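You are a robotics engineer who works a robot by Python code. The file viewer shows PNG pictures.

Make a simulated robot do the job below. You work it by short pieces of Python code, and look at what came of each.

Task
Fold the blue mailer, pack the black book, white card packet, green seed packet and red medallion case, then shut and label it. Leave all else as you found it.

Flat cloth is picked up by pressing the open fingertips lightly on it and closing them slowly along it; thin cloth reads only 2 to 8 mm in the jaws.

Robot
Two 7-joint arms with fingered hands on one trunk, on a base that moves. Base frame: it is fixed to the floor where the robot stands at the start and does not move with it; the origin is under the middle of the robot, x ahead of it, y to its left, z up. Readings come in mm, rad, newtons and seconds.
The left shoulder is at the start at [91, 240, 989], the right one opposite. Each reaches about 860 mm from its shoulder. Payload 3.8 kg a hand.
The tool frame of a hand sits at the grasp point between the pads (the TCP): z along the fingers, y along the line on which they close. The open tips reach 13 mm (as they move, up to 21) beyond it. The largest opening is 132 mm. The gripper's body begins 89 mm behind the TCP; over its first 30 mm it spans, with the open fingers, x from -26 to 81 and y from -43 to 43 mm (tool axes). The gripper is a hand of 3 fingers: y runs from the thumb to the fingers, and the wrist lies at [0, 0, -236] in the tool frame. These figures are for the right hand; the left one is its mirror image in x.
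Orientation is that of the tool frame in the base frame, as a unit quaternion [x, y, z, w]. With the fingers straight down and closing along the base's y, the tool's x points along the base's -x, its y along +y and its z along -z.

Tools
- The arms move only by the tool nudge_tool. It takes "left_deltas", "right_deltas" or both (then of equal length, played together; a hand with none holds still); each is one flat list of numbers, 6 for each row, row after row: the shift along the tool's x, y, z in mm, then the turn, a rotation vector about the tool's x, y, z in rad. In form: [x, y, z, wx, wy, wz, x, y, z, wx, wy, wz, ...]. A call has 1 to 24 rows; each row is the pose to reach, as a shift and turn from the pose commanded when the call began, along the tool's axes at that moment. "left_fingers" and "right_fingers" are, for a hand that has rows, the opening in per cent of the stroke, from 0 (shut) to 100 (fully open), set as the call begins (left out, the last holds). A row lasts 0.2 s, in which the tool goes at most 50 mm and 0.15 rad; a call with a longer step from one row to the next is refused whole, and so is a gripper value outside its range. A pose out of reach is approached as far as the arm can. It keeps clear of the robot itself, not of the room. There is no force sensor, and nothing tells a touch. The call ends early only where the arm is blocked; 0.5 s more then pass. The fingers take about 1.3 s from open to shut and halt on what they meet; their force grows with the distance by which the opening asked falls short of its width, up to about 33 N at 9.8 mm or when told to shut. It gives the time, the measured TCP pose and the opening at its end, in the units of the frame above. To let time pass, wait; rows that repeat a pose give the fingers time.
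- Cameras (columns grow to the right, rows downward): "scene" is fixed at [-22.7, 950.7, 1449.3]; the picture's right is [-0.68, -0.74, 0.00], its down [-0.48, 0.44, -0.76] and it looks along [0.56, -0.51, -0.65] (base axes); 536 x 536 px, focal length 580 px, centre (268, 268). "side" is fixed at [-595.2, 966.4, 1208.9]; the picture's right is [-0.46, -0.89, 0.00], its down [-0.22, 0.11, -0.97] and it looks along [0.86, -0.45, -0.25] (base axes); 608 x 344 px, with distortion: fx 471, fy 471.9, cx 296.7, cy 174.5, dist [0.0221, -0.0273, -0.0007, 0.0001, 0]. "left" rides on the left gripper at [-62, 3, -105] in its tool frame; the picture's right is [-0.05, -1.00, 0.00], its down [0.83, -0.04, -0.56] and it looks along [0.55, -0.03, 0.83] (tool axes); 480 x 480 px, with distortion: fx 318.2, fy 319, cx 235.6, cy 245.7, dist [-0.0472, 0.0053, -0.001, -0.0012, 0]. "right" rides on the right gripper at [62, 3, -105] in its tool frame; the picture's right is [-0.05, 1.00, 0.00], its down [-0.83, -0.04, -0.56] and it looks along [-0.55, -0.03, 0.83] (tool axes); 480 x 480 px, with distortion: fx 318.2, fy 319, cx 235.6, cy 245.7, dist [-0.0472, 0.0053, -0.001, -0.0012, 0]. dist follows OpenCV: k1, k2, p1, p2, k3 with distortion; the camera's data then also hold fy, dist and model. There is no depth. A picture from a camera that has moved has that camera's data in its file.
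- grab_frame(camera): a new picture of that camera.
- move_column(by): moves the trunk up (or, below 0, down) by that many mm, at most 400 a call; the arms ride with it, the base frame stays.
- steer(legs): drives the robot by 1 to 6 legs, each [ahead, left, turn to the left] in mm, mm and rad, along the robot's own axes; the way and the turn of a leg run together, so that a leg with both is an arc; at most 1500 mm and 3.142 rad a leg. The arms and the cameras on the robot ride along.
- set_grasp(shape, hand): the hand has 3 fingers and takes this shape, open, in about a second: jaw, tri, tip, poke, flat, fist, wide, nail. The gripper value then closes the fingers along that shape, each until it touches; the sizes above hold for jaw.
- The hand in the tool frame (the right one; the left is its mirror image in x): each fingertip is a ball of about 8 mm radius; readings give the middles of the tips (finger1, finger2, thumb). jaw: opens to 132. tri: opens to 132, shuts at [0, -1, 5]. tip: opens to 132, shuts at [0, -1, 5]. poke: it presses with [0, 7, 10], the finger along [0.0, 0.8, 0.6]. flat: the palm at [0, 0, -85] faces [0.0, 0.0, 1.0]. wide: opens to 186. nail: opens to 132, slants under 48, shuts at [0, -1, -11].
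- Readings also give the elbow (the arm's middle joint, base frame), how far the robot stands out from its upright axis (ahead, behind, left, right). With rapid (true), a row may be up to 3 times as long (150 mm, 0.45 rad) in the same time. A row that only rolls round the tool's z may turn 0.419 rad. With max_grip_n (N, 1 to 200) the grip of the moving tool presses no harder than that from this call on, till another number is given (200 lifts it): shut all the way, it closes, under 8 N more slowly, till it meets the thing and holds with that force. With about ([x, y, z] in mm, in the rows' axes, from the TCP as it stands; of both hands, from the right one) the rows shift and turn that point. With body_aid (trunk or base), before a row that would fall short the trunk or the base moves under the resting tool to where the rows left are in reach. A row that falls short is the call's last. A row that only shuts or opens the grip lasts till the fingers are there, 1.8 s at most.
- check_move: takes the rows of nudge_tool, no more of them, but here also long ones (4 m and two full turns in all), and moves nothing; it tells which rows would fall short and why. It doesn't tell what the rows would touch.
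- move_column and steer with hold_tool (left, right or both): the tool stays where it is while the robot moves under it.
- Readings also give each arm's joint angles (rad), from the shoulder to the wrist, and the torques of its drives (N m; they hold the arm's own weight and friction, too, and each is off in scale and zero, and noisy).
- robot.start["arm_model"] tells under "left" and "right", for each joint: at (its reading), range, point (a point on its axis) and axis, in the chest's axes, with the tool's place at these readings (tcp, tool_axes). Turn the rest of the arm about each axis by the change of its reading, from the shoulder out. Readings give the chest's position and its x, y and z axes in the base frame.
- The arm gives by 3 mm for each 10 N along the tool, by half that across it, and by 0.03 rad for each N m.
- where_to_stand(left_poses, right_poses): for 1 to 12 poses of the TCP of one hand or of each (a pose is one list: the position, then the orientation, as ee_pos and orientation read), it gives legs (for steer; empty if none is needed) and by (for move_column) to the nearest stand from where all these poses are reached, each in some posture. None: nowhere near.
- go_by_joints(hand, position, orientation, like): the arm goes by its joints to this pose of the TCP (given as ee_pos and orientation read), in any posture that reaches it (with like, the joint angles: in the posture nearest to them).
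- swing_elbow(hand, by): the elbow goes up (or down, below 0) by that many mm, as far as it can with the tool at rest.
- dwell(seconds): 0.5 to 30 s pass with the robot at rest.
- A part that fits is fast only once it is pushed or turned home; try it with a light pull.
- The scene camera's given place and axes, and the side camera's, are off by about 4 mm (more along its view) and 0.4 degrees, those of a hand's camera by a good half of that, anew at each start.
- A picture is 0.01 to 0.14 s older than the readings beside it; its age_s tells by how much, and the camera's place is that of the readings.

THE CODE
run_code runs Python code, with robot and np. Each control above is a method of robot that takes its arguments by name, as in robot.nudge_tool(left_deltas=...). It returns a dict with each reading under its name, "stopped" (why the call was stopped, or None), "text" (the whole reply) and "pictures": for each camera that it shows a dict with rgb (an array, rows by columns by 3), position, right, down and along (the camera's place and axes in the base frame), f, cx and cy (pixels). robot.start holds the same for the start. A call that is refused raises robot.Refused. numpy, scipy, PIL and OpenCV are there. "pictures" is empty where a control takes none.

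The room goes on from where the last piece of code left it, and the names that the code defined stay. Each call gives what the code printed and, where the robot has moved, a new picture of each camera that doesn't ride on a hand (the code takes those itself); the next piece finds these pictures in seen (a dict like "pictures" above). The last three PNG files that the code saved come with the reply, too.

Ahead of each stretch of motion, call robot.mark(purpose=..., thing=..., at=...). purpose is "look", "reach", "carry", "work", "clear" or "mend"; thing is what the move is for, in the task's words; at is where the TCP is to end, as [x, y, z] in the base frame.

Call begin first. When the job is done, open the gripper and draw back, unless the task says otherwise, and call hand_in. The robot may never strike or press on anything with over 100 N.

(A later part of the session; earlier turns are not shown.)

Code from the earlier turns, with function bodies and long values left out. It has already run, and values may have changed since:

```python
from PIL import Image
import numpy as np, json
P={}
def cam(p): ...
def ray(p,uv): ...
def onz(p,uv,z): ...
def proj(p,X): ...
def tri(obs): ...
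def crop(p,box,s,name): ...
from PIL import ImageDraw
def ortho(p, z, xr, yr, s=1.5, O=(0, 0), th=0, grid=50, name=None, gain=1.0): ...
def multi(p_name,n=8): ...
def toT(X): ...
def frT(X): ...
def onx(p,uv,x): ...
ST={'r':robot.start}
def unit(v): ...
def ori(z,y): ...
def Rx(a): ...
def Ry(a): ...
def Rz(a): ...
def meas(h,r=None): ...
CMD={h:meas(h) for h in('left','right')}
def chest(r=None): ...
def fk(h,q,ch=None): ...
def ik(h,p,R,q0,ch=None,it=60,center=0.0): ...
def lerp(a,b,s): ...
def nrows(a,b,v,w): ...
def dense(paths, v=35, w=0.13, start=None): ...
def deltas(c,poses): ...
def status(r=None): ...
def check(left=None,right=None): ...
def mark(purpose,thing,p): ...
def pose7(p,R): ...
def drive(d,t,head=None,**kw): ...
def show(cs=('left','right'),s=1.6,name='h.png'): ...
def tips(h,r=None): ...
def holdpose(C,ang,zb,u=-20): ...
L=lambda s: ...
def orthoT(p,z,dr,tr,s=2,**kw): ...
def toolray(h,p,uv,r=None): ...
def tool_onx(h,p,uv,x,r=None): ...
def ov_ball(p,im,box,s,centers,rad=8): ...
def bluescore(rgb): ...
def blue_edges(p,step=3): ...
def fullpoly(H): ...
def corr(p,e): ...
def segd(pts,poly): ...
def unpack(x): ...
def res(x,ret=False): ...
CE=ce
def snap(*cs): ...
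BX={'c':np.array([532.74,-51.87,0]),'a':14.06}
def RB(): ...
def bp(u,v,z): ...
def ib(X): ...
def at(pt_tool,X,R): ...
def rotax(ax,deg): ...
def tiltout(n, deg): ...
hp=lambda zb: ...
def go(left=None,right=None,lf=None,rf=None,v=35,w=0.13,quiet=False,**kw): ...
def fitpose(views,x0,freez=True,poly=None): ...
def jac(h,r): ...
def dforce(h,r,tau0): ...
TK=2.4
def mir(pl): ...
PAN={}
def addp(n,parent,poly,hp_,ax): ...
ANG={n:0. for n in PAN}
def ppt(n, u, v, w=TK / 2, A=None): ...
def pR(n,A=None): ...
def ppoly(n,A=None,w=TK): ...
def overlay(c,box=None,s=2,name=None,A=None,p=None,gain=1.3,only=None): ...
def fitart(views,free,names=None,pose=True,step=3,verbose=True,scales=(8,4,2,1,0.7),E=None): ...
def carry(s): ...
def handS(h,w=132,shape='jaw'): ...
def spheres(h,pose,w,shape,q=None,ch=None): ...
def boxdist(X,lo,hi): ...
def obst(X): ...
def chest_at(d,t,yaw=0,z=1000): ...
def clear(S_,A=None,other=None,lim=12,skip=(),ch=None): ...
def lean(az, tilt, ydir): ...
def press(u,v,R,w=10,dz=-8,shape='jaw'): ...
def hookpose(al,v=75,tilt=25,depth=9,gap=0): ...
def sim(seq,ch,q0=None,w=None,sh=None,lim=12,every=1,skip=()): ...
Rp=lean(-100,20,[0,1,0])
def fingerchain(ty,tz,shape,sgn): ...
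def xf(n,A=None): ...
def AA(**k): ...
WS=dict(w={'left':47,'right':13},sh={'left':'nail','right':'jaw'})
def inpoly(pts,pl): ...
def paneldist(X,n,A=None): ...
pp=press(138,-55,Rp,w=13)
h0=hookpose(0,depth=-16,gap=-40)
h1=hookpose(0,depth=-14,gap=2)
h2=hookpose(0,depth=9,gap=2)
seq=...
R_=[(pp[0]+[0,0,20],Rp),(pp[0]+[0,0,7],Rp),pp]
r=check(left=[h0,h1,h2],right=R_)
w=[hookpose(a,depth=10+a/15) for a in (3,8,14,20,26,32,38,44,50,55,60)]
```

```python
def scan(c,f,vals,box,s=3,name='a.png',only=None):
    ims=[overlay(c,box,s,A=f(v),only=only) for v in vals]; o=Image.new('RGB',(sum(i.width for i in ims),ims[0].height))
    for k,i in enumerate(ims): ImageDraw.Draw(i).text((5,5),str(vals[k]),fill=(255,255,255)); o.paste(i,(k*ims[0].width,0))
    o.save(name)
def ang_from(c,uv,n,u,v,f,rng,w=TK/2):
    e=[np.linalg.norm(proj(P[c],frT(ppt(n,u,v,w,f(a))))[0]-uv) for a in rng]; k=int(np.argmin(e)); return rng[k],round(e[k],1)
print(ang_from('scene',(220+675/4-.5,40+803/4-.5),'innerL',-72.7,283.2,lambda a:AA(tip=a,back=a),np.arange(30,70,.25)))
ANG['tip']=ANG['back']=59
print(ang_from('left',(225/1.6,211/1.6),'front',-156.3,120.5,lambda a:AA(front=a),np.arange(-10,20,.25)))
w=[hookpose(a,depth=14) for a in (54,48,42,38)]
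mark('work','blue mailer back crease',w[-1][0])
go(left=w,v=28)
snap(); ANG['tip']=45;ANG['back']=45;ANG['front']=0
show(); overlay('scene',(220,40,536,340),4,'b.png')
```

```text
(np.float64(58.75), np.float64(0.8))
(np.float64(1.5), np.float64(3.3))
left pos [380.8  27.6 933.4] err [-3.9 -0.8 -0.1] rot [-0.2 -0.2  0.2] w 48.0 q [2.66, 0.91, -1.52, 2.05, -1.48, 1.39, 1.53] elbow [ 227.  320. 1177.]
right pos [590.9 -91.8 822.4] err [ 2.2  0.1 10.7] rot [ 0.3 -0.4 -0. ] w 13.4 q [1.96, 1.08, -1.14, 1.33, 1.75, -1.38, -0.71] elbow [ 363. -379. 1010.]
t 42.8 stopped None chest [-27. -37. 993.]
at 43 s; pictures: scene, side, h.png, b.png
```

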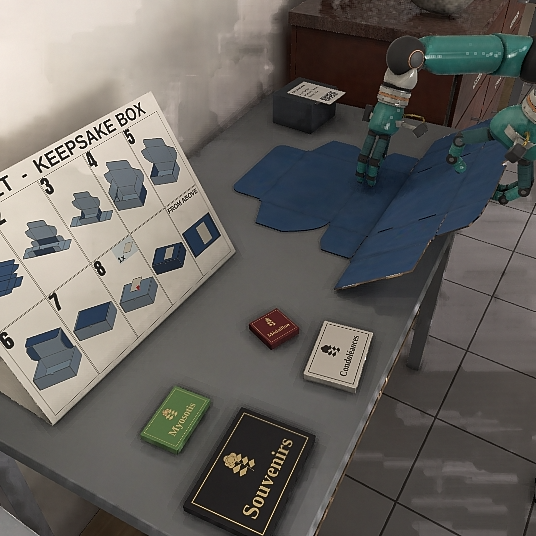

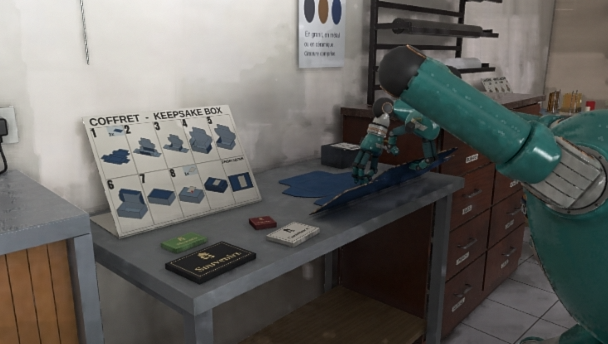

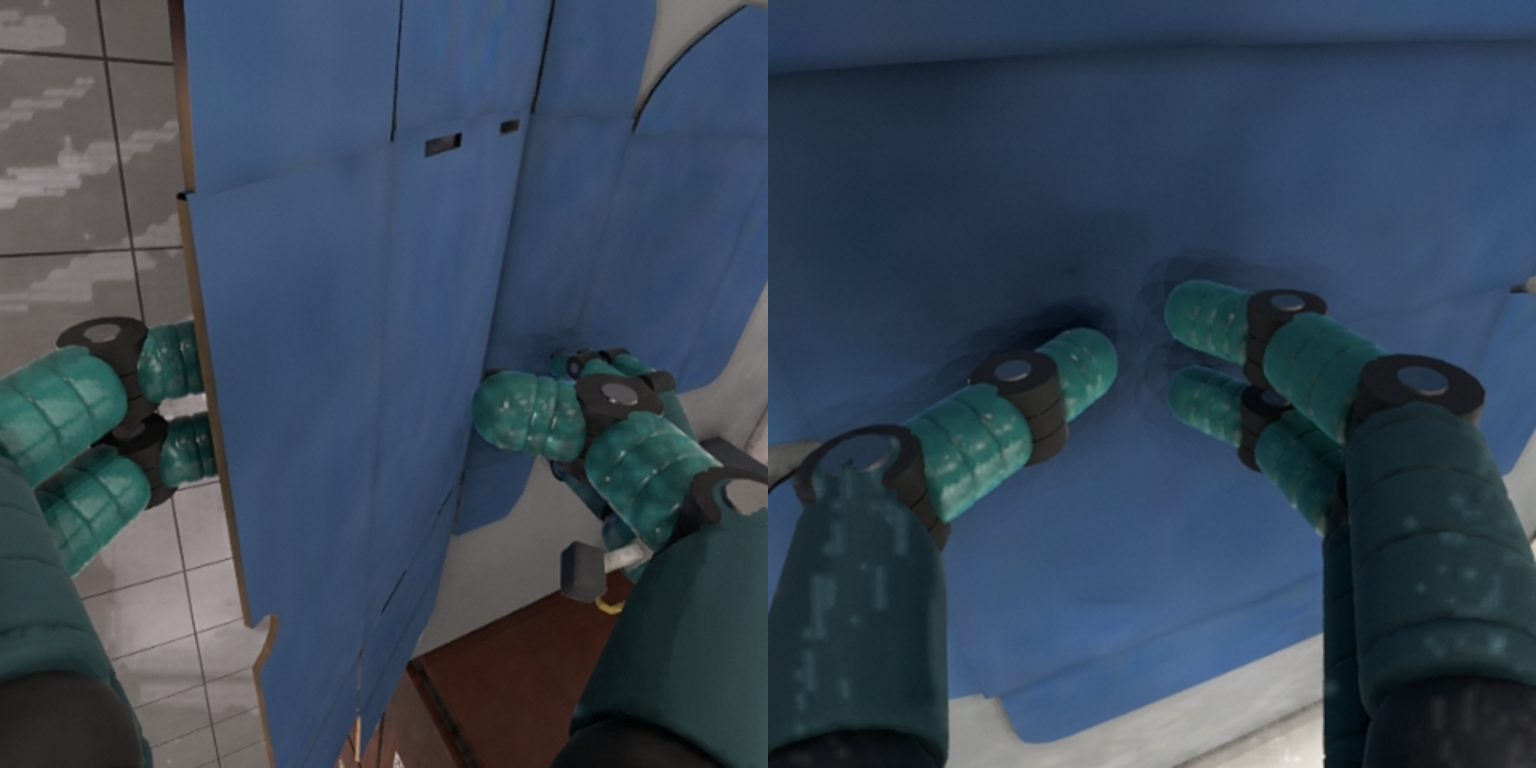

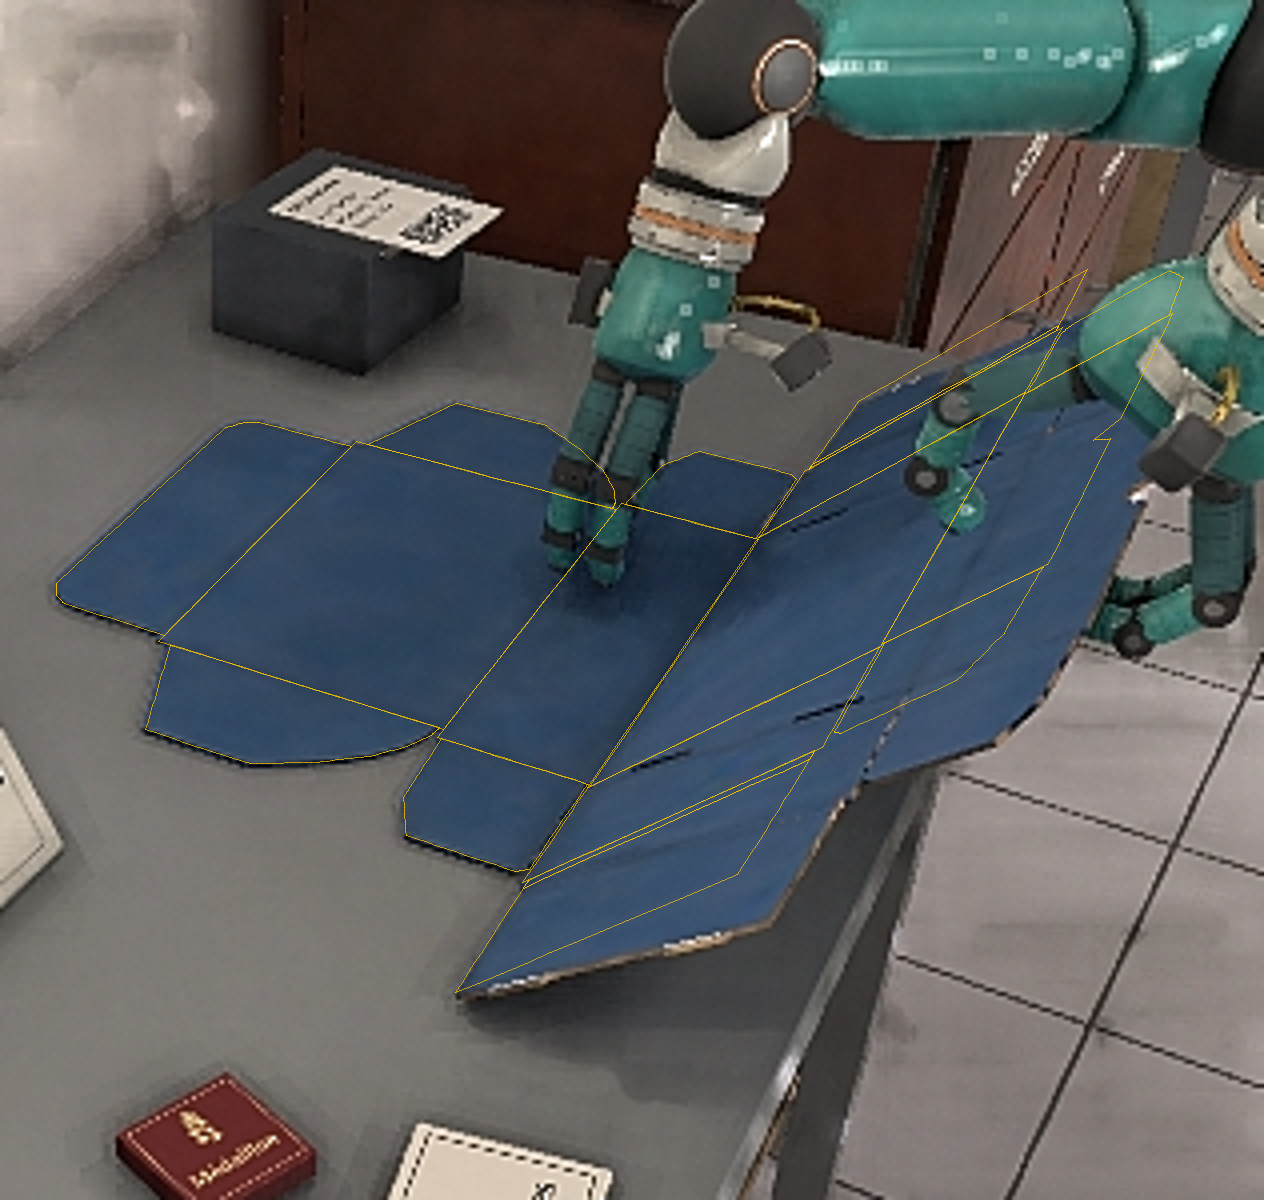

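```python
def fitA(views,free,link=None,**k):
    global xf
    fitart(views,free,**k)
_xf=xf
def xf(n,A=None):
    A=A or ANG; d=PAN[n]
    if d['parent'] is None:
        Ri=rotax([0,1,0],A.get('tip',0)); h0=np.array([80,0,1.2]); return Ri,h0-Ri@h0
    R,t=xf(d['parent'],A); Ri=rotax(d['ax'],A[n]+(A.get('tip',0) if n=='back' else 0)); return R@Ri,t+R@(d['hp']-Ri@d['hp'])
ANG['tip']=37;ANG['back']=0
fitart([P['scene'],P['left'],P['side']],['tip','front','sideL','sideR','fearL'],pose=False,scales=(4,2,1))
overlay('scene',(300,100,536,320),5,'b.png'); overlay('left',s=2,name='a.png')
print(ib(tips('left')).round(1)); R_,t_=xf('front'); print(((ib(tips('left'))-t_)@R_).round(1))
```

```text
box [452.  -47.5] -0.83 {'tip': 36.9, 'front': -0.0, 'sideL': 0.3, 'sideR': -0.5, 'fearL': -0.1} med 0.32
[[-104.7   85.6  129.4]
 [-105.    62.1  129.7]
 [ -48.4   74.   158.6]]
[[-144.7   85.6   -7.1]
 [-145.1   62.1   -7. ]
 [-117.1   74.    50. ]]
at 43 s; pictures: b.png, a.png
```

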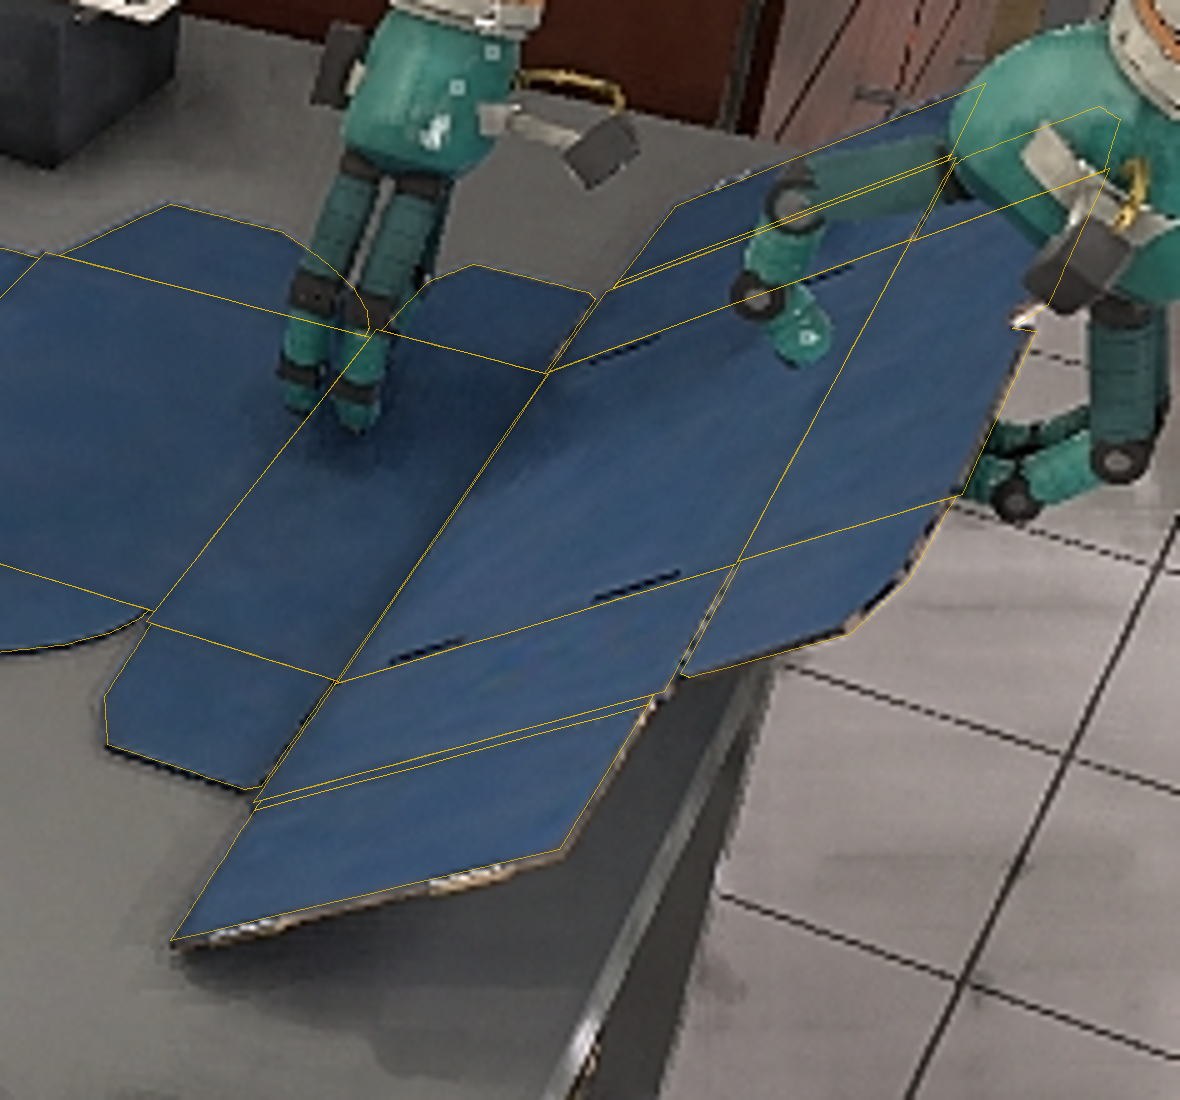

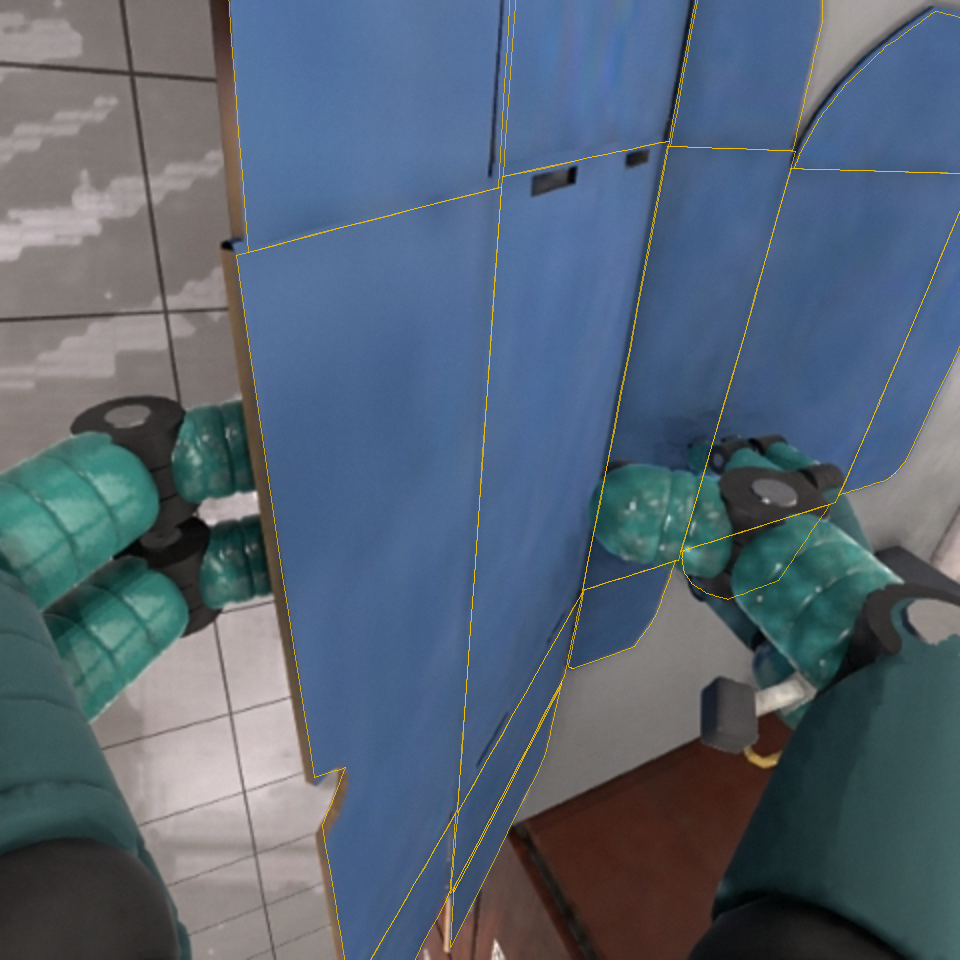

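```python
w=[hookpose(a,depth=13) for a in (32,26)]
mark('work','blue mailer back crease',w[-1][0])
go(left=w,v=28)
snap()
best=[]
for a0 in (26,31,36):
    ANG['tip']=a0;ANG['front']=0; fitart([P['scene'],P['left'],P['side']],['tip','front','sideL','sideR'],pose=False,scales=(4,2,1))
overlay('scene',(300,100,536,320),5,'b.png'); overlay('left',s=2,name='a.png')
R_,t_=xf('front'); print(((ib(tips('left'))-t_)@R_).round(1))
```

```text
left pos [359.5  28.  896.3] err [-1.4 -0.9  2.8] rot [ 0.  -0.3  0.1] w 47.9 q [2.62, 0.9, -1.55, 2.17, -1.56, 1.36, 1.66] elbow [ 235.  323. 1166.]
right pos [590.6 -92.  821.8] err [ 1.8 -0.1 10.1] rot [ 0.3 -0.4 -0. ] w 13.1 q [1.96, 1.08, -1.14, 1.33, 1.75, -1.38, -0.71] elbow [ 363. -379. 1010.]
t 43.7 stopped None chest [-27. -37. 993.]
box [452.  -47.5] -0.83 {'tip': 26.2, 'front': -1.9, 'sideL': 0.2, 'sideR': -0.3} med 0.33
box [452.  -47.5] -0.83 {'tip': 31.6, 'front': -8.4, 'sideL': -2.2, 'sideR': -0.8} med 1.21
box [452.  -47.5] -0.83 {'tip': 33.7, 'front': 6.9, 'sideL': -2.8, 'sideR': -0.9} med 1.58
[[-136.9   85.7  -44.4]
 [-137.3   62.2  -44.4]
 [-113.2   73.8   14.4]]
at 44 s; pictures: scene, side, b.png, a.png
```

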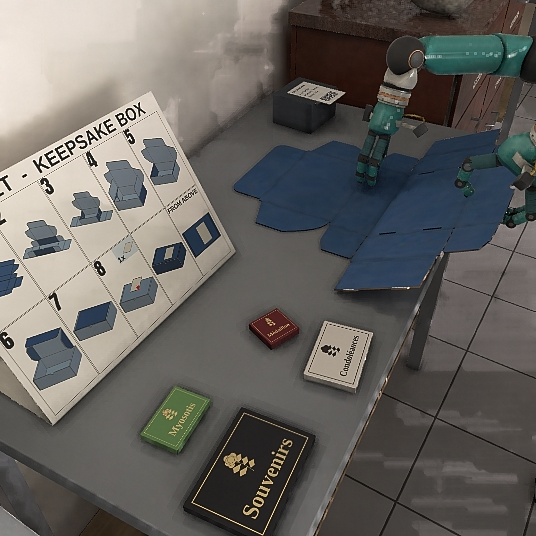

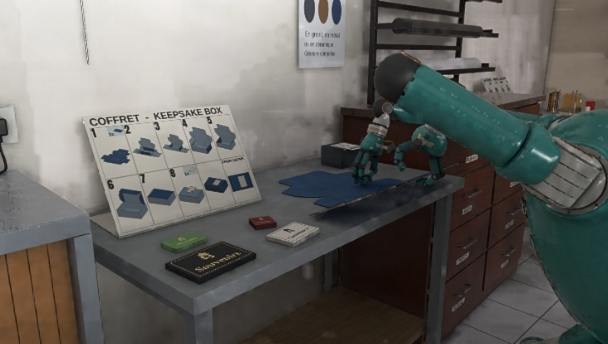

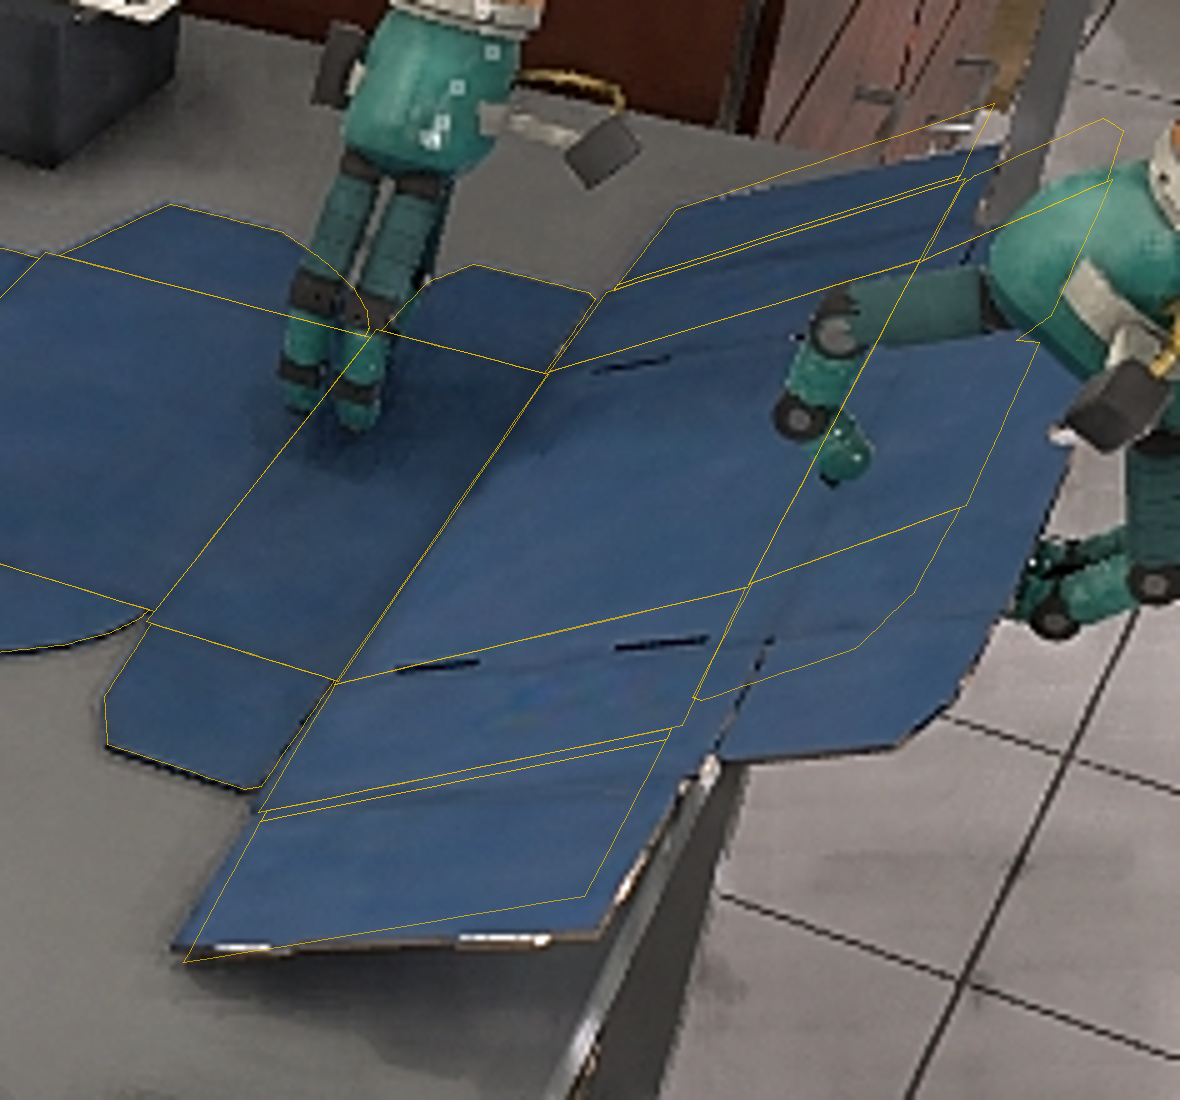

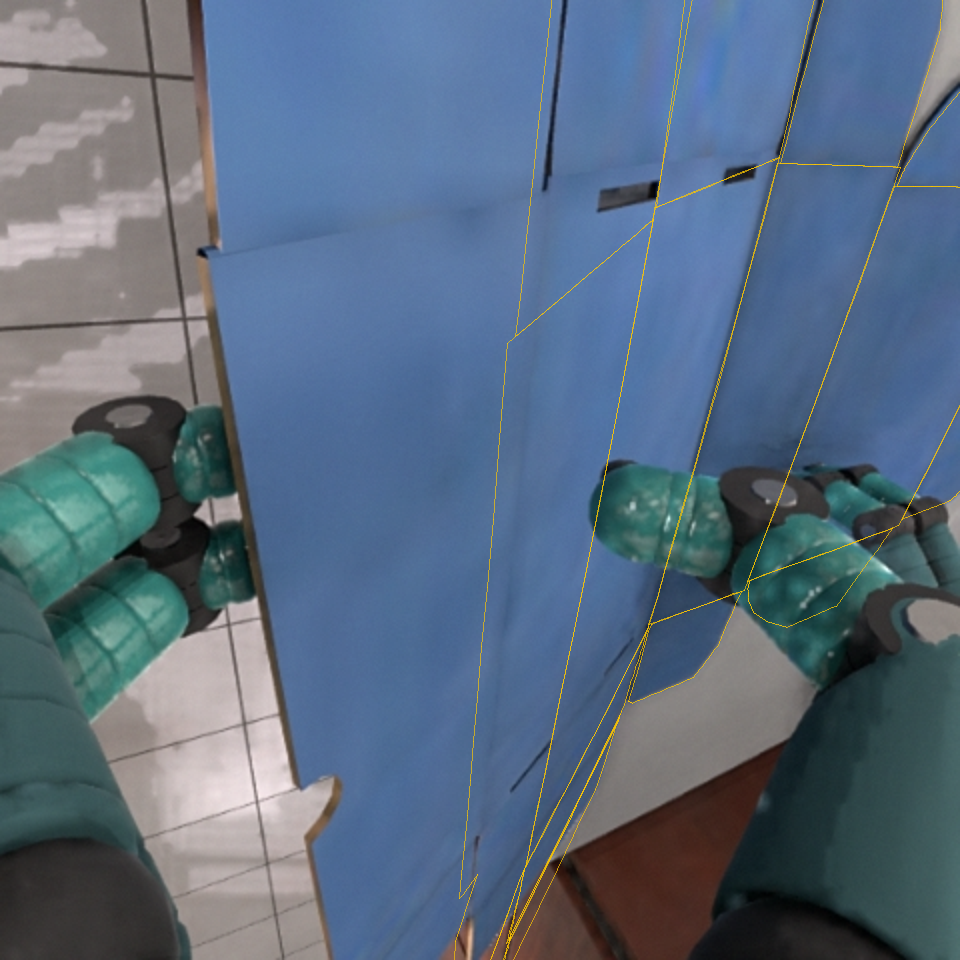

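```python
ANG.update(tip=26.2,front=-1.9,sideL=0,sideR=0,fearL=0)
fitart([P['scene'],P['left'],P['side']],['tip','front','fearL'],pose=False,scales=(2,1))
R_,t_=xf('front'); print(((ib(tips('left'))-t_)@R_).round(1))
Sm=corr(multi('scene',6),CE['scene'])
overlay('scene',(330,150,536,310),6,'b.png',p=Sm); overlay('left',(40,160,240,360),5,name='a.png'); crop(multi('side',6),(290,120,460,230),8,'c.png')
```

```text
box [452.  -47.5] -0.83 {'tip': 26.0, 'front': -1.1, 'fearL': -0.5} med 0.36
[[-145.3   85.7   -6. ]
 [-145.7   62.2   -5.8]
 [-106.5   73.8   44.2]]
at 44 s; pictures: b.png, a.png, c.png
```

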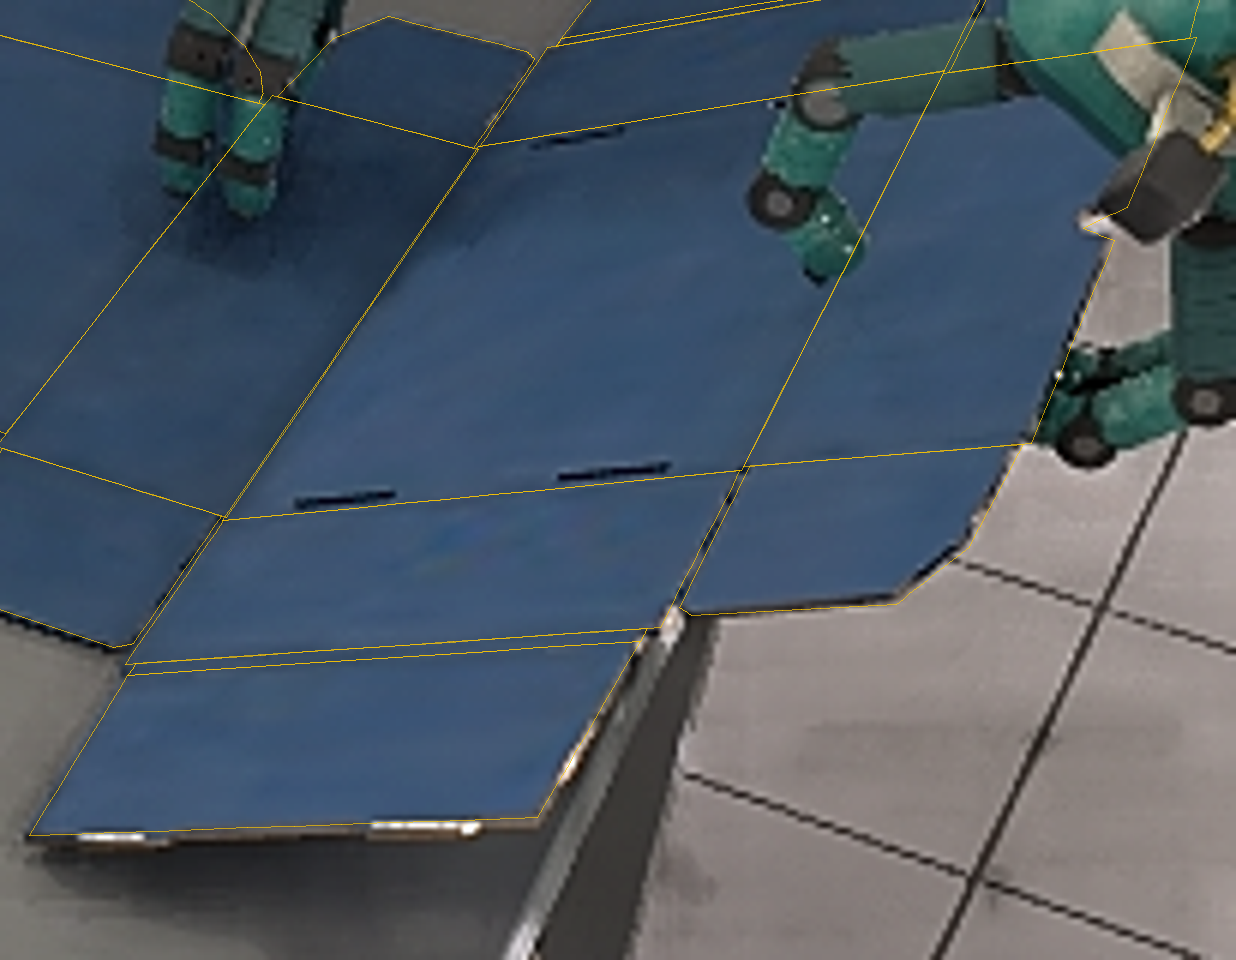

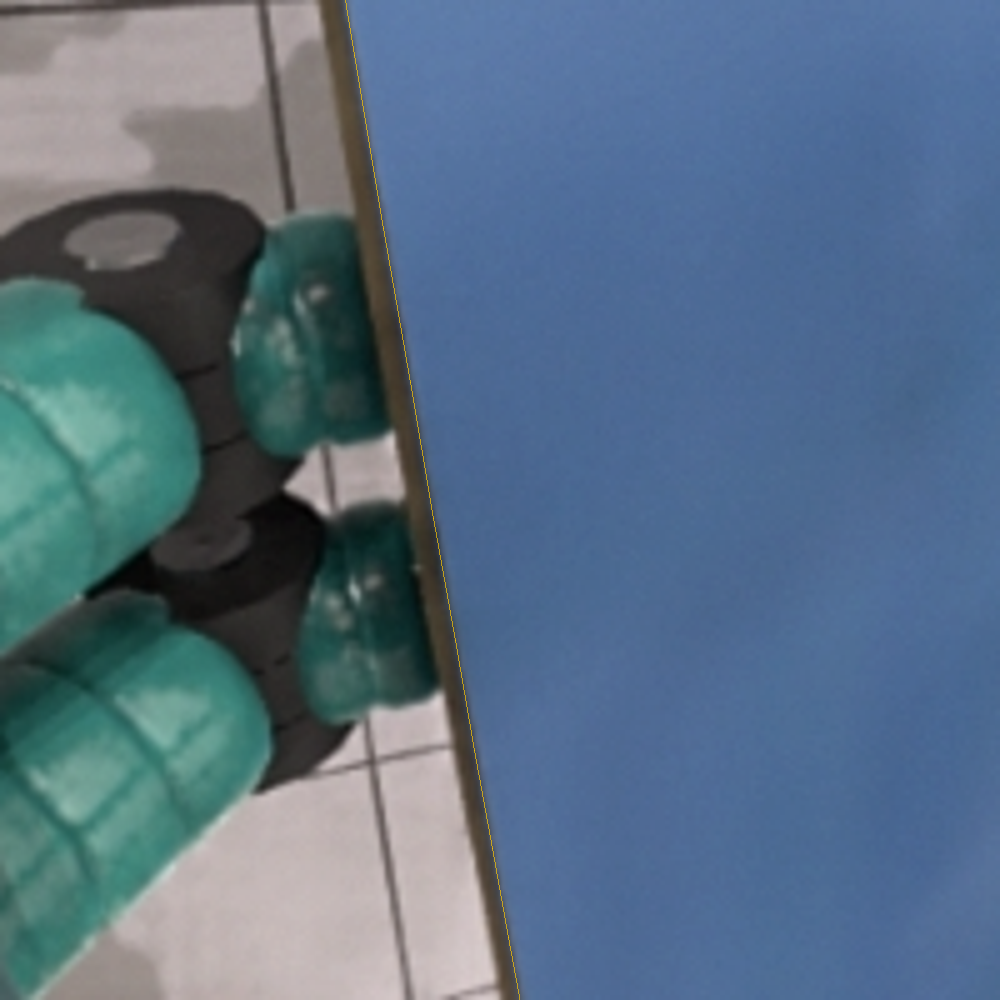

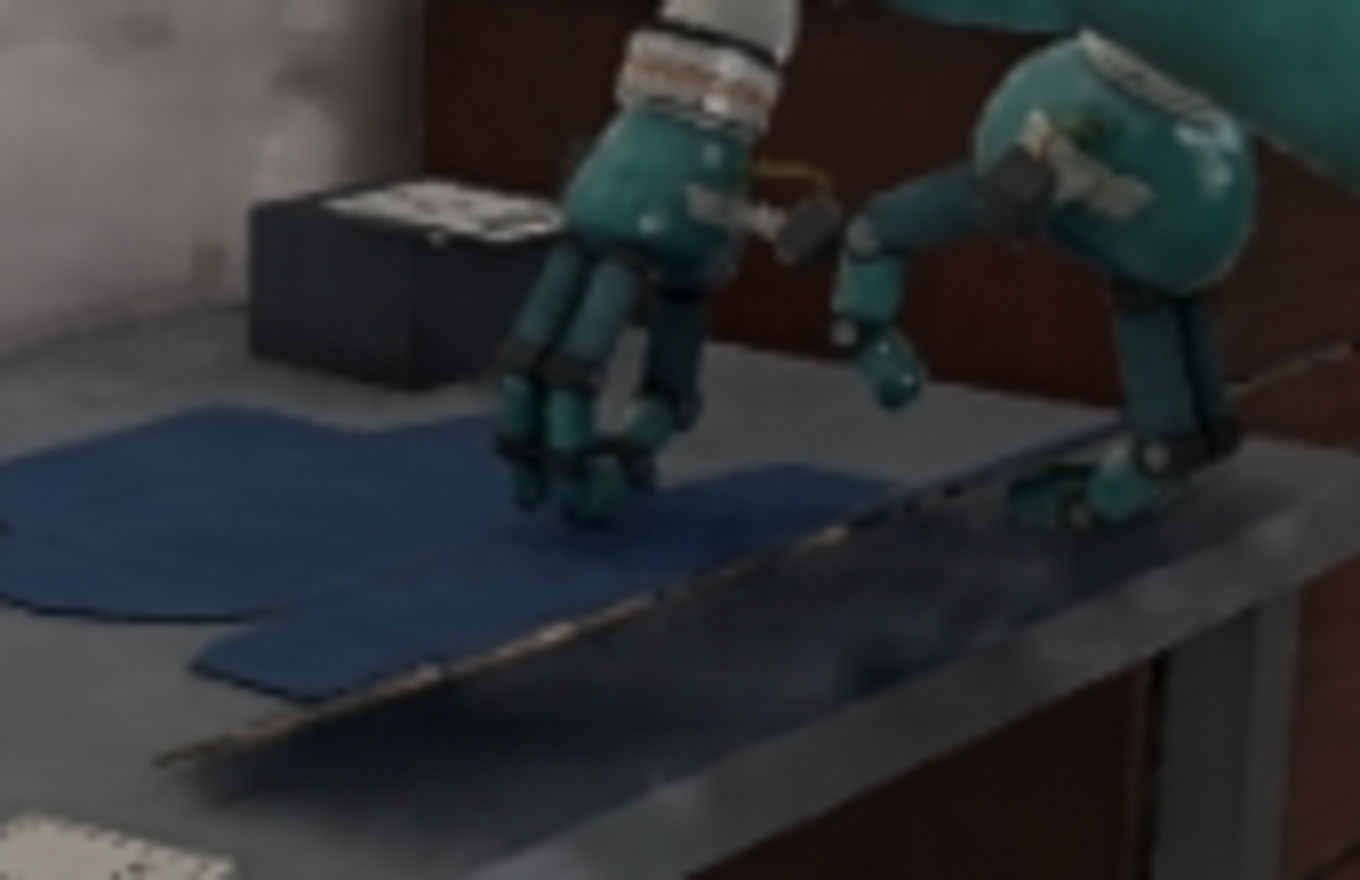

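```python
HIST={}
def keep(n): HIST[n]=(dict(P),dict(ANG),dict(BX),ST['r'])
keep('tip26')
w=[hookpose(a,depth=11) for a in (20,14)]
mark('work','blue mailer back crease',w[-1][0])
go(left=w,v=28)
snap()
for a0 in (14,18):
    ANG['tip']=a0;ANG['front']=-1; fitart([P['scene'],P['left'],P['side']],['tip','front'],pose=False,scales=(4,2,1))
    R_,t_=xf('front'); print(((ib(tips('left'))-t_)@R_).round(1))
overlay('left',s=2,name='a.png'); crop(multi('side',6),(290,120,460,230),8,'c.png')
```

```text
left pos [342.7  28.6 851.4] err [-2.2 -0.5  2. ] rot [ 0.  -0.1  0.1] w 47.9 q [2.57, 0.87, -1.61, 2.26, -1.68, 1.32, 1.79] elbow [ 248.  317. 1150.]
right pos [590.6 -91.9 821.8] err [ 1.8  0.  10.1] rot [ 0.3 -0.3  0.1] w 13.1 q [1.96, 1.08, -1.14, 1.33, 1.75, -1.38, -0.71] elbow [ 363. -379. 1010.]
t 44.5 stopped None chest [-27. -37. 993.]
box [452.  -47.5] -0.83 {'tip': 20.9, 'front': -24.2} med 0.66
[[-153.9   86.    -5.3]
 [-154.2   62.5   -5.1]
 [ -96.    74.2   20.3]]
box [452.  -47.5] -0.83 {'tip': 20.9, 'front': -3.4} med 0.6
[[-146.7   86.   -31.2]
 [-147.1   62.5  -31. ]
 [-101.7   74.2   13.4]]
at 45 s; pictures: scene, side, a.png, c.png
```

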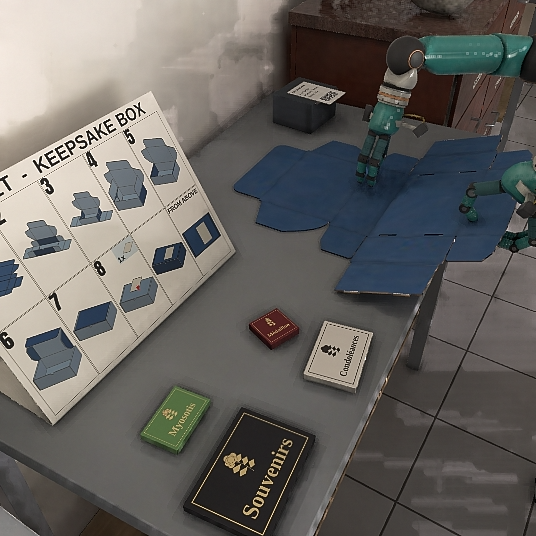

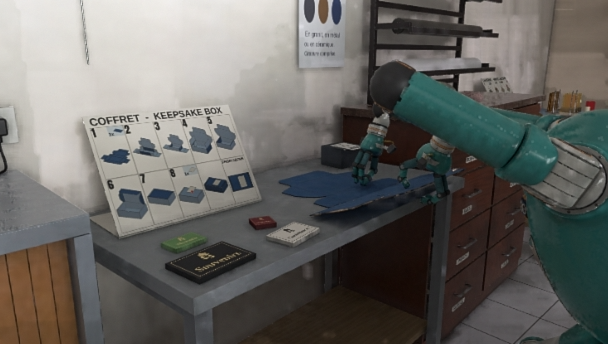

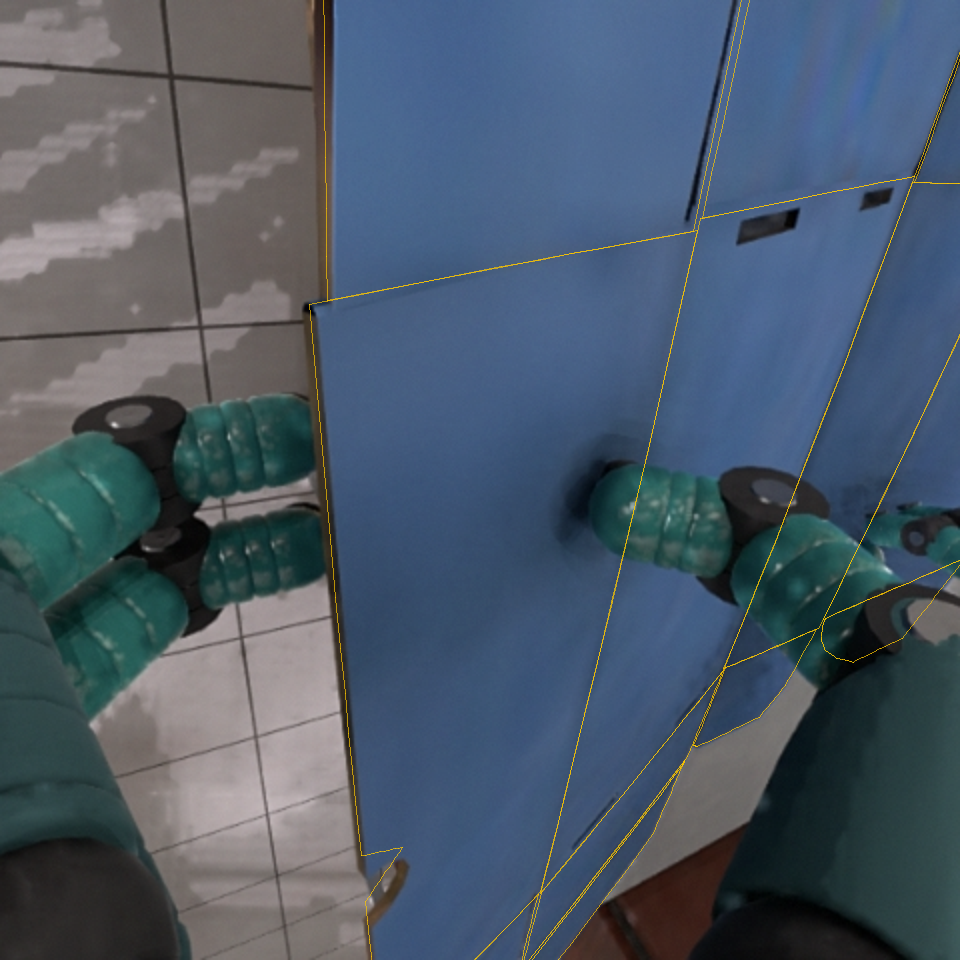

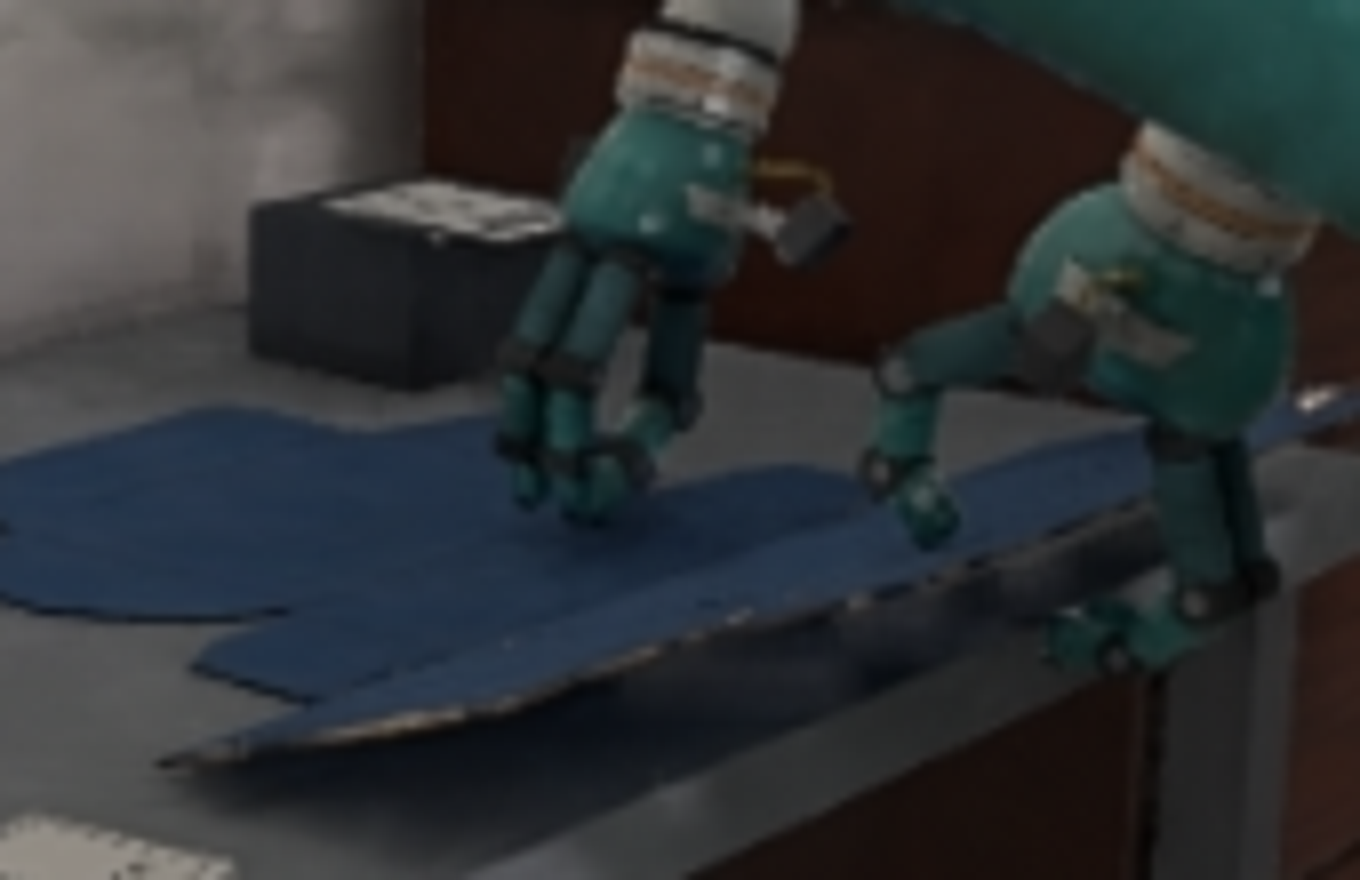

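```python
keep('tip21')
pb=press(8,-55,Rp,w=13)
pr,Rr=meas('right')
R_=[(pr+[0,0,14],Rp),(pr+[-50,0,50],Rp),(pb[0]+[15,0,45],Rp),(pb[0]+[0,0,14],Rp),pb]
L_=[CMD['left'],hookpose(11,depth=11),hookpose(4,depth=10),hookpose(0,depth=10,gap=3),hookpose(0,depth=10,gap=3)]
mark('work','blue mailer base',pb[0])
go(left=L_,right=R_,v=[25,35,35,20,8])
snap(); ANG.update(tip=0,front=0,back=20,lid=-15,tuck=0)
fitart([P['scene'],P['side'],P['right']],['back','lid','tuck'],scales=(8,4,2,1))
show(); overlay('scene',(220,80,536,340),4,'b.png'); overlay('side',(260,110,480,250),6,'a.png')
```

```text
left pos [338.3  27.8 789.7] err [-1.3 -1.3 -1.9] rot [-0.1 -0.2  0.1] w 47.9 q [2.46, 0.81, -1.69, 2.3, -1.86, 1.29, 1.91] elbow [ 267.  306. 1112.]
right pos [459.7 -93.2 818.7] err [ 0.9 -3.2  7. ] rot [ 0.  -0.1  0.1] w 14.3 q [1.91, 1.32, -1.13, 1.95, 1.72, -1.28, -0.32] elbow [ 330. -445. 1017.]
t 46.8 stopped None chest [-26. -37. 991.]
box [452.4 -46.2] -0.76 {'back': 21.4, 'lid': -1.0, 'tuck': -0.3} med 0.34
at 47 s; pictures: scene, side, h.png, b.png, a.png
```

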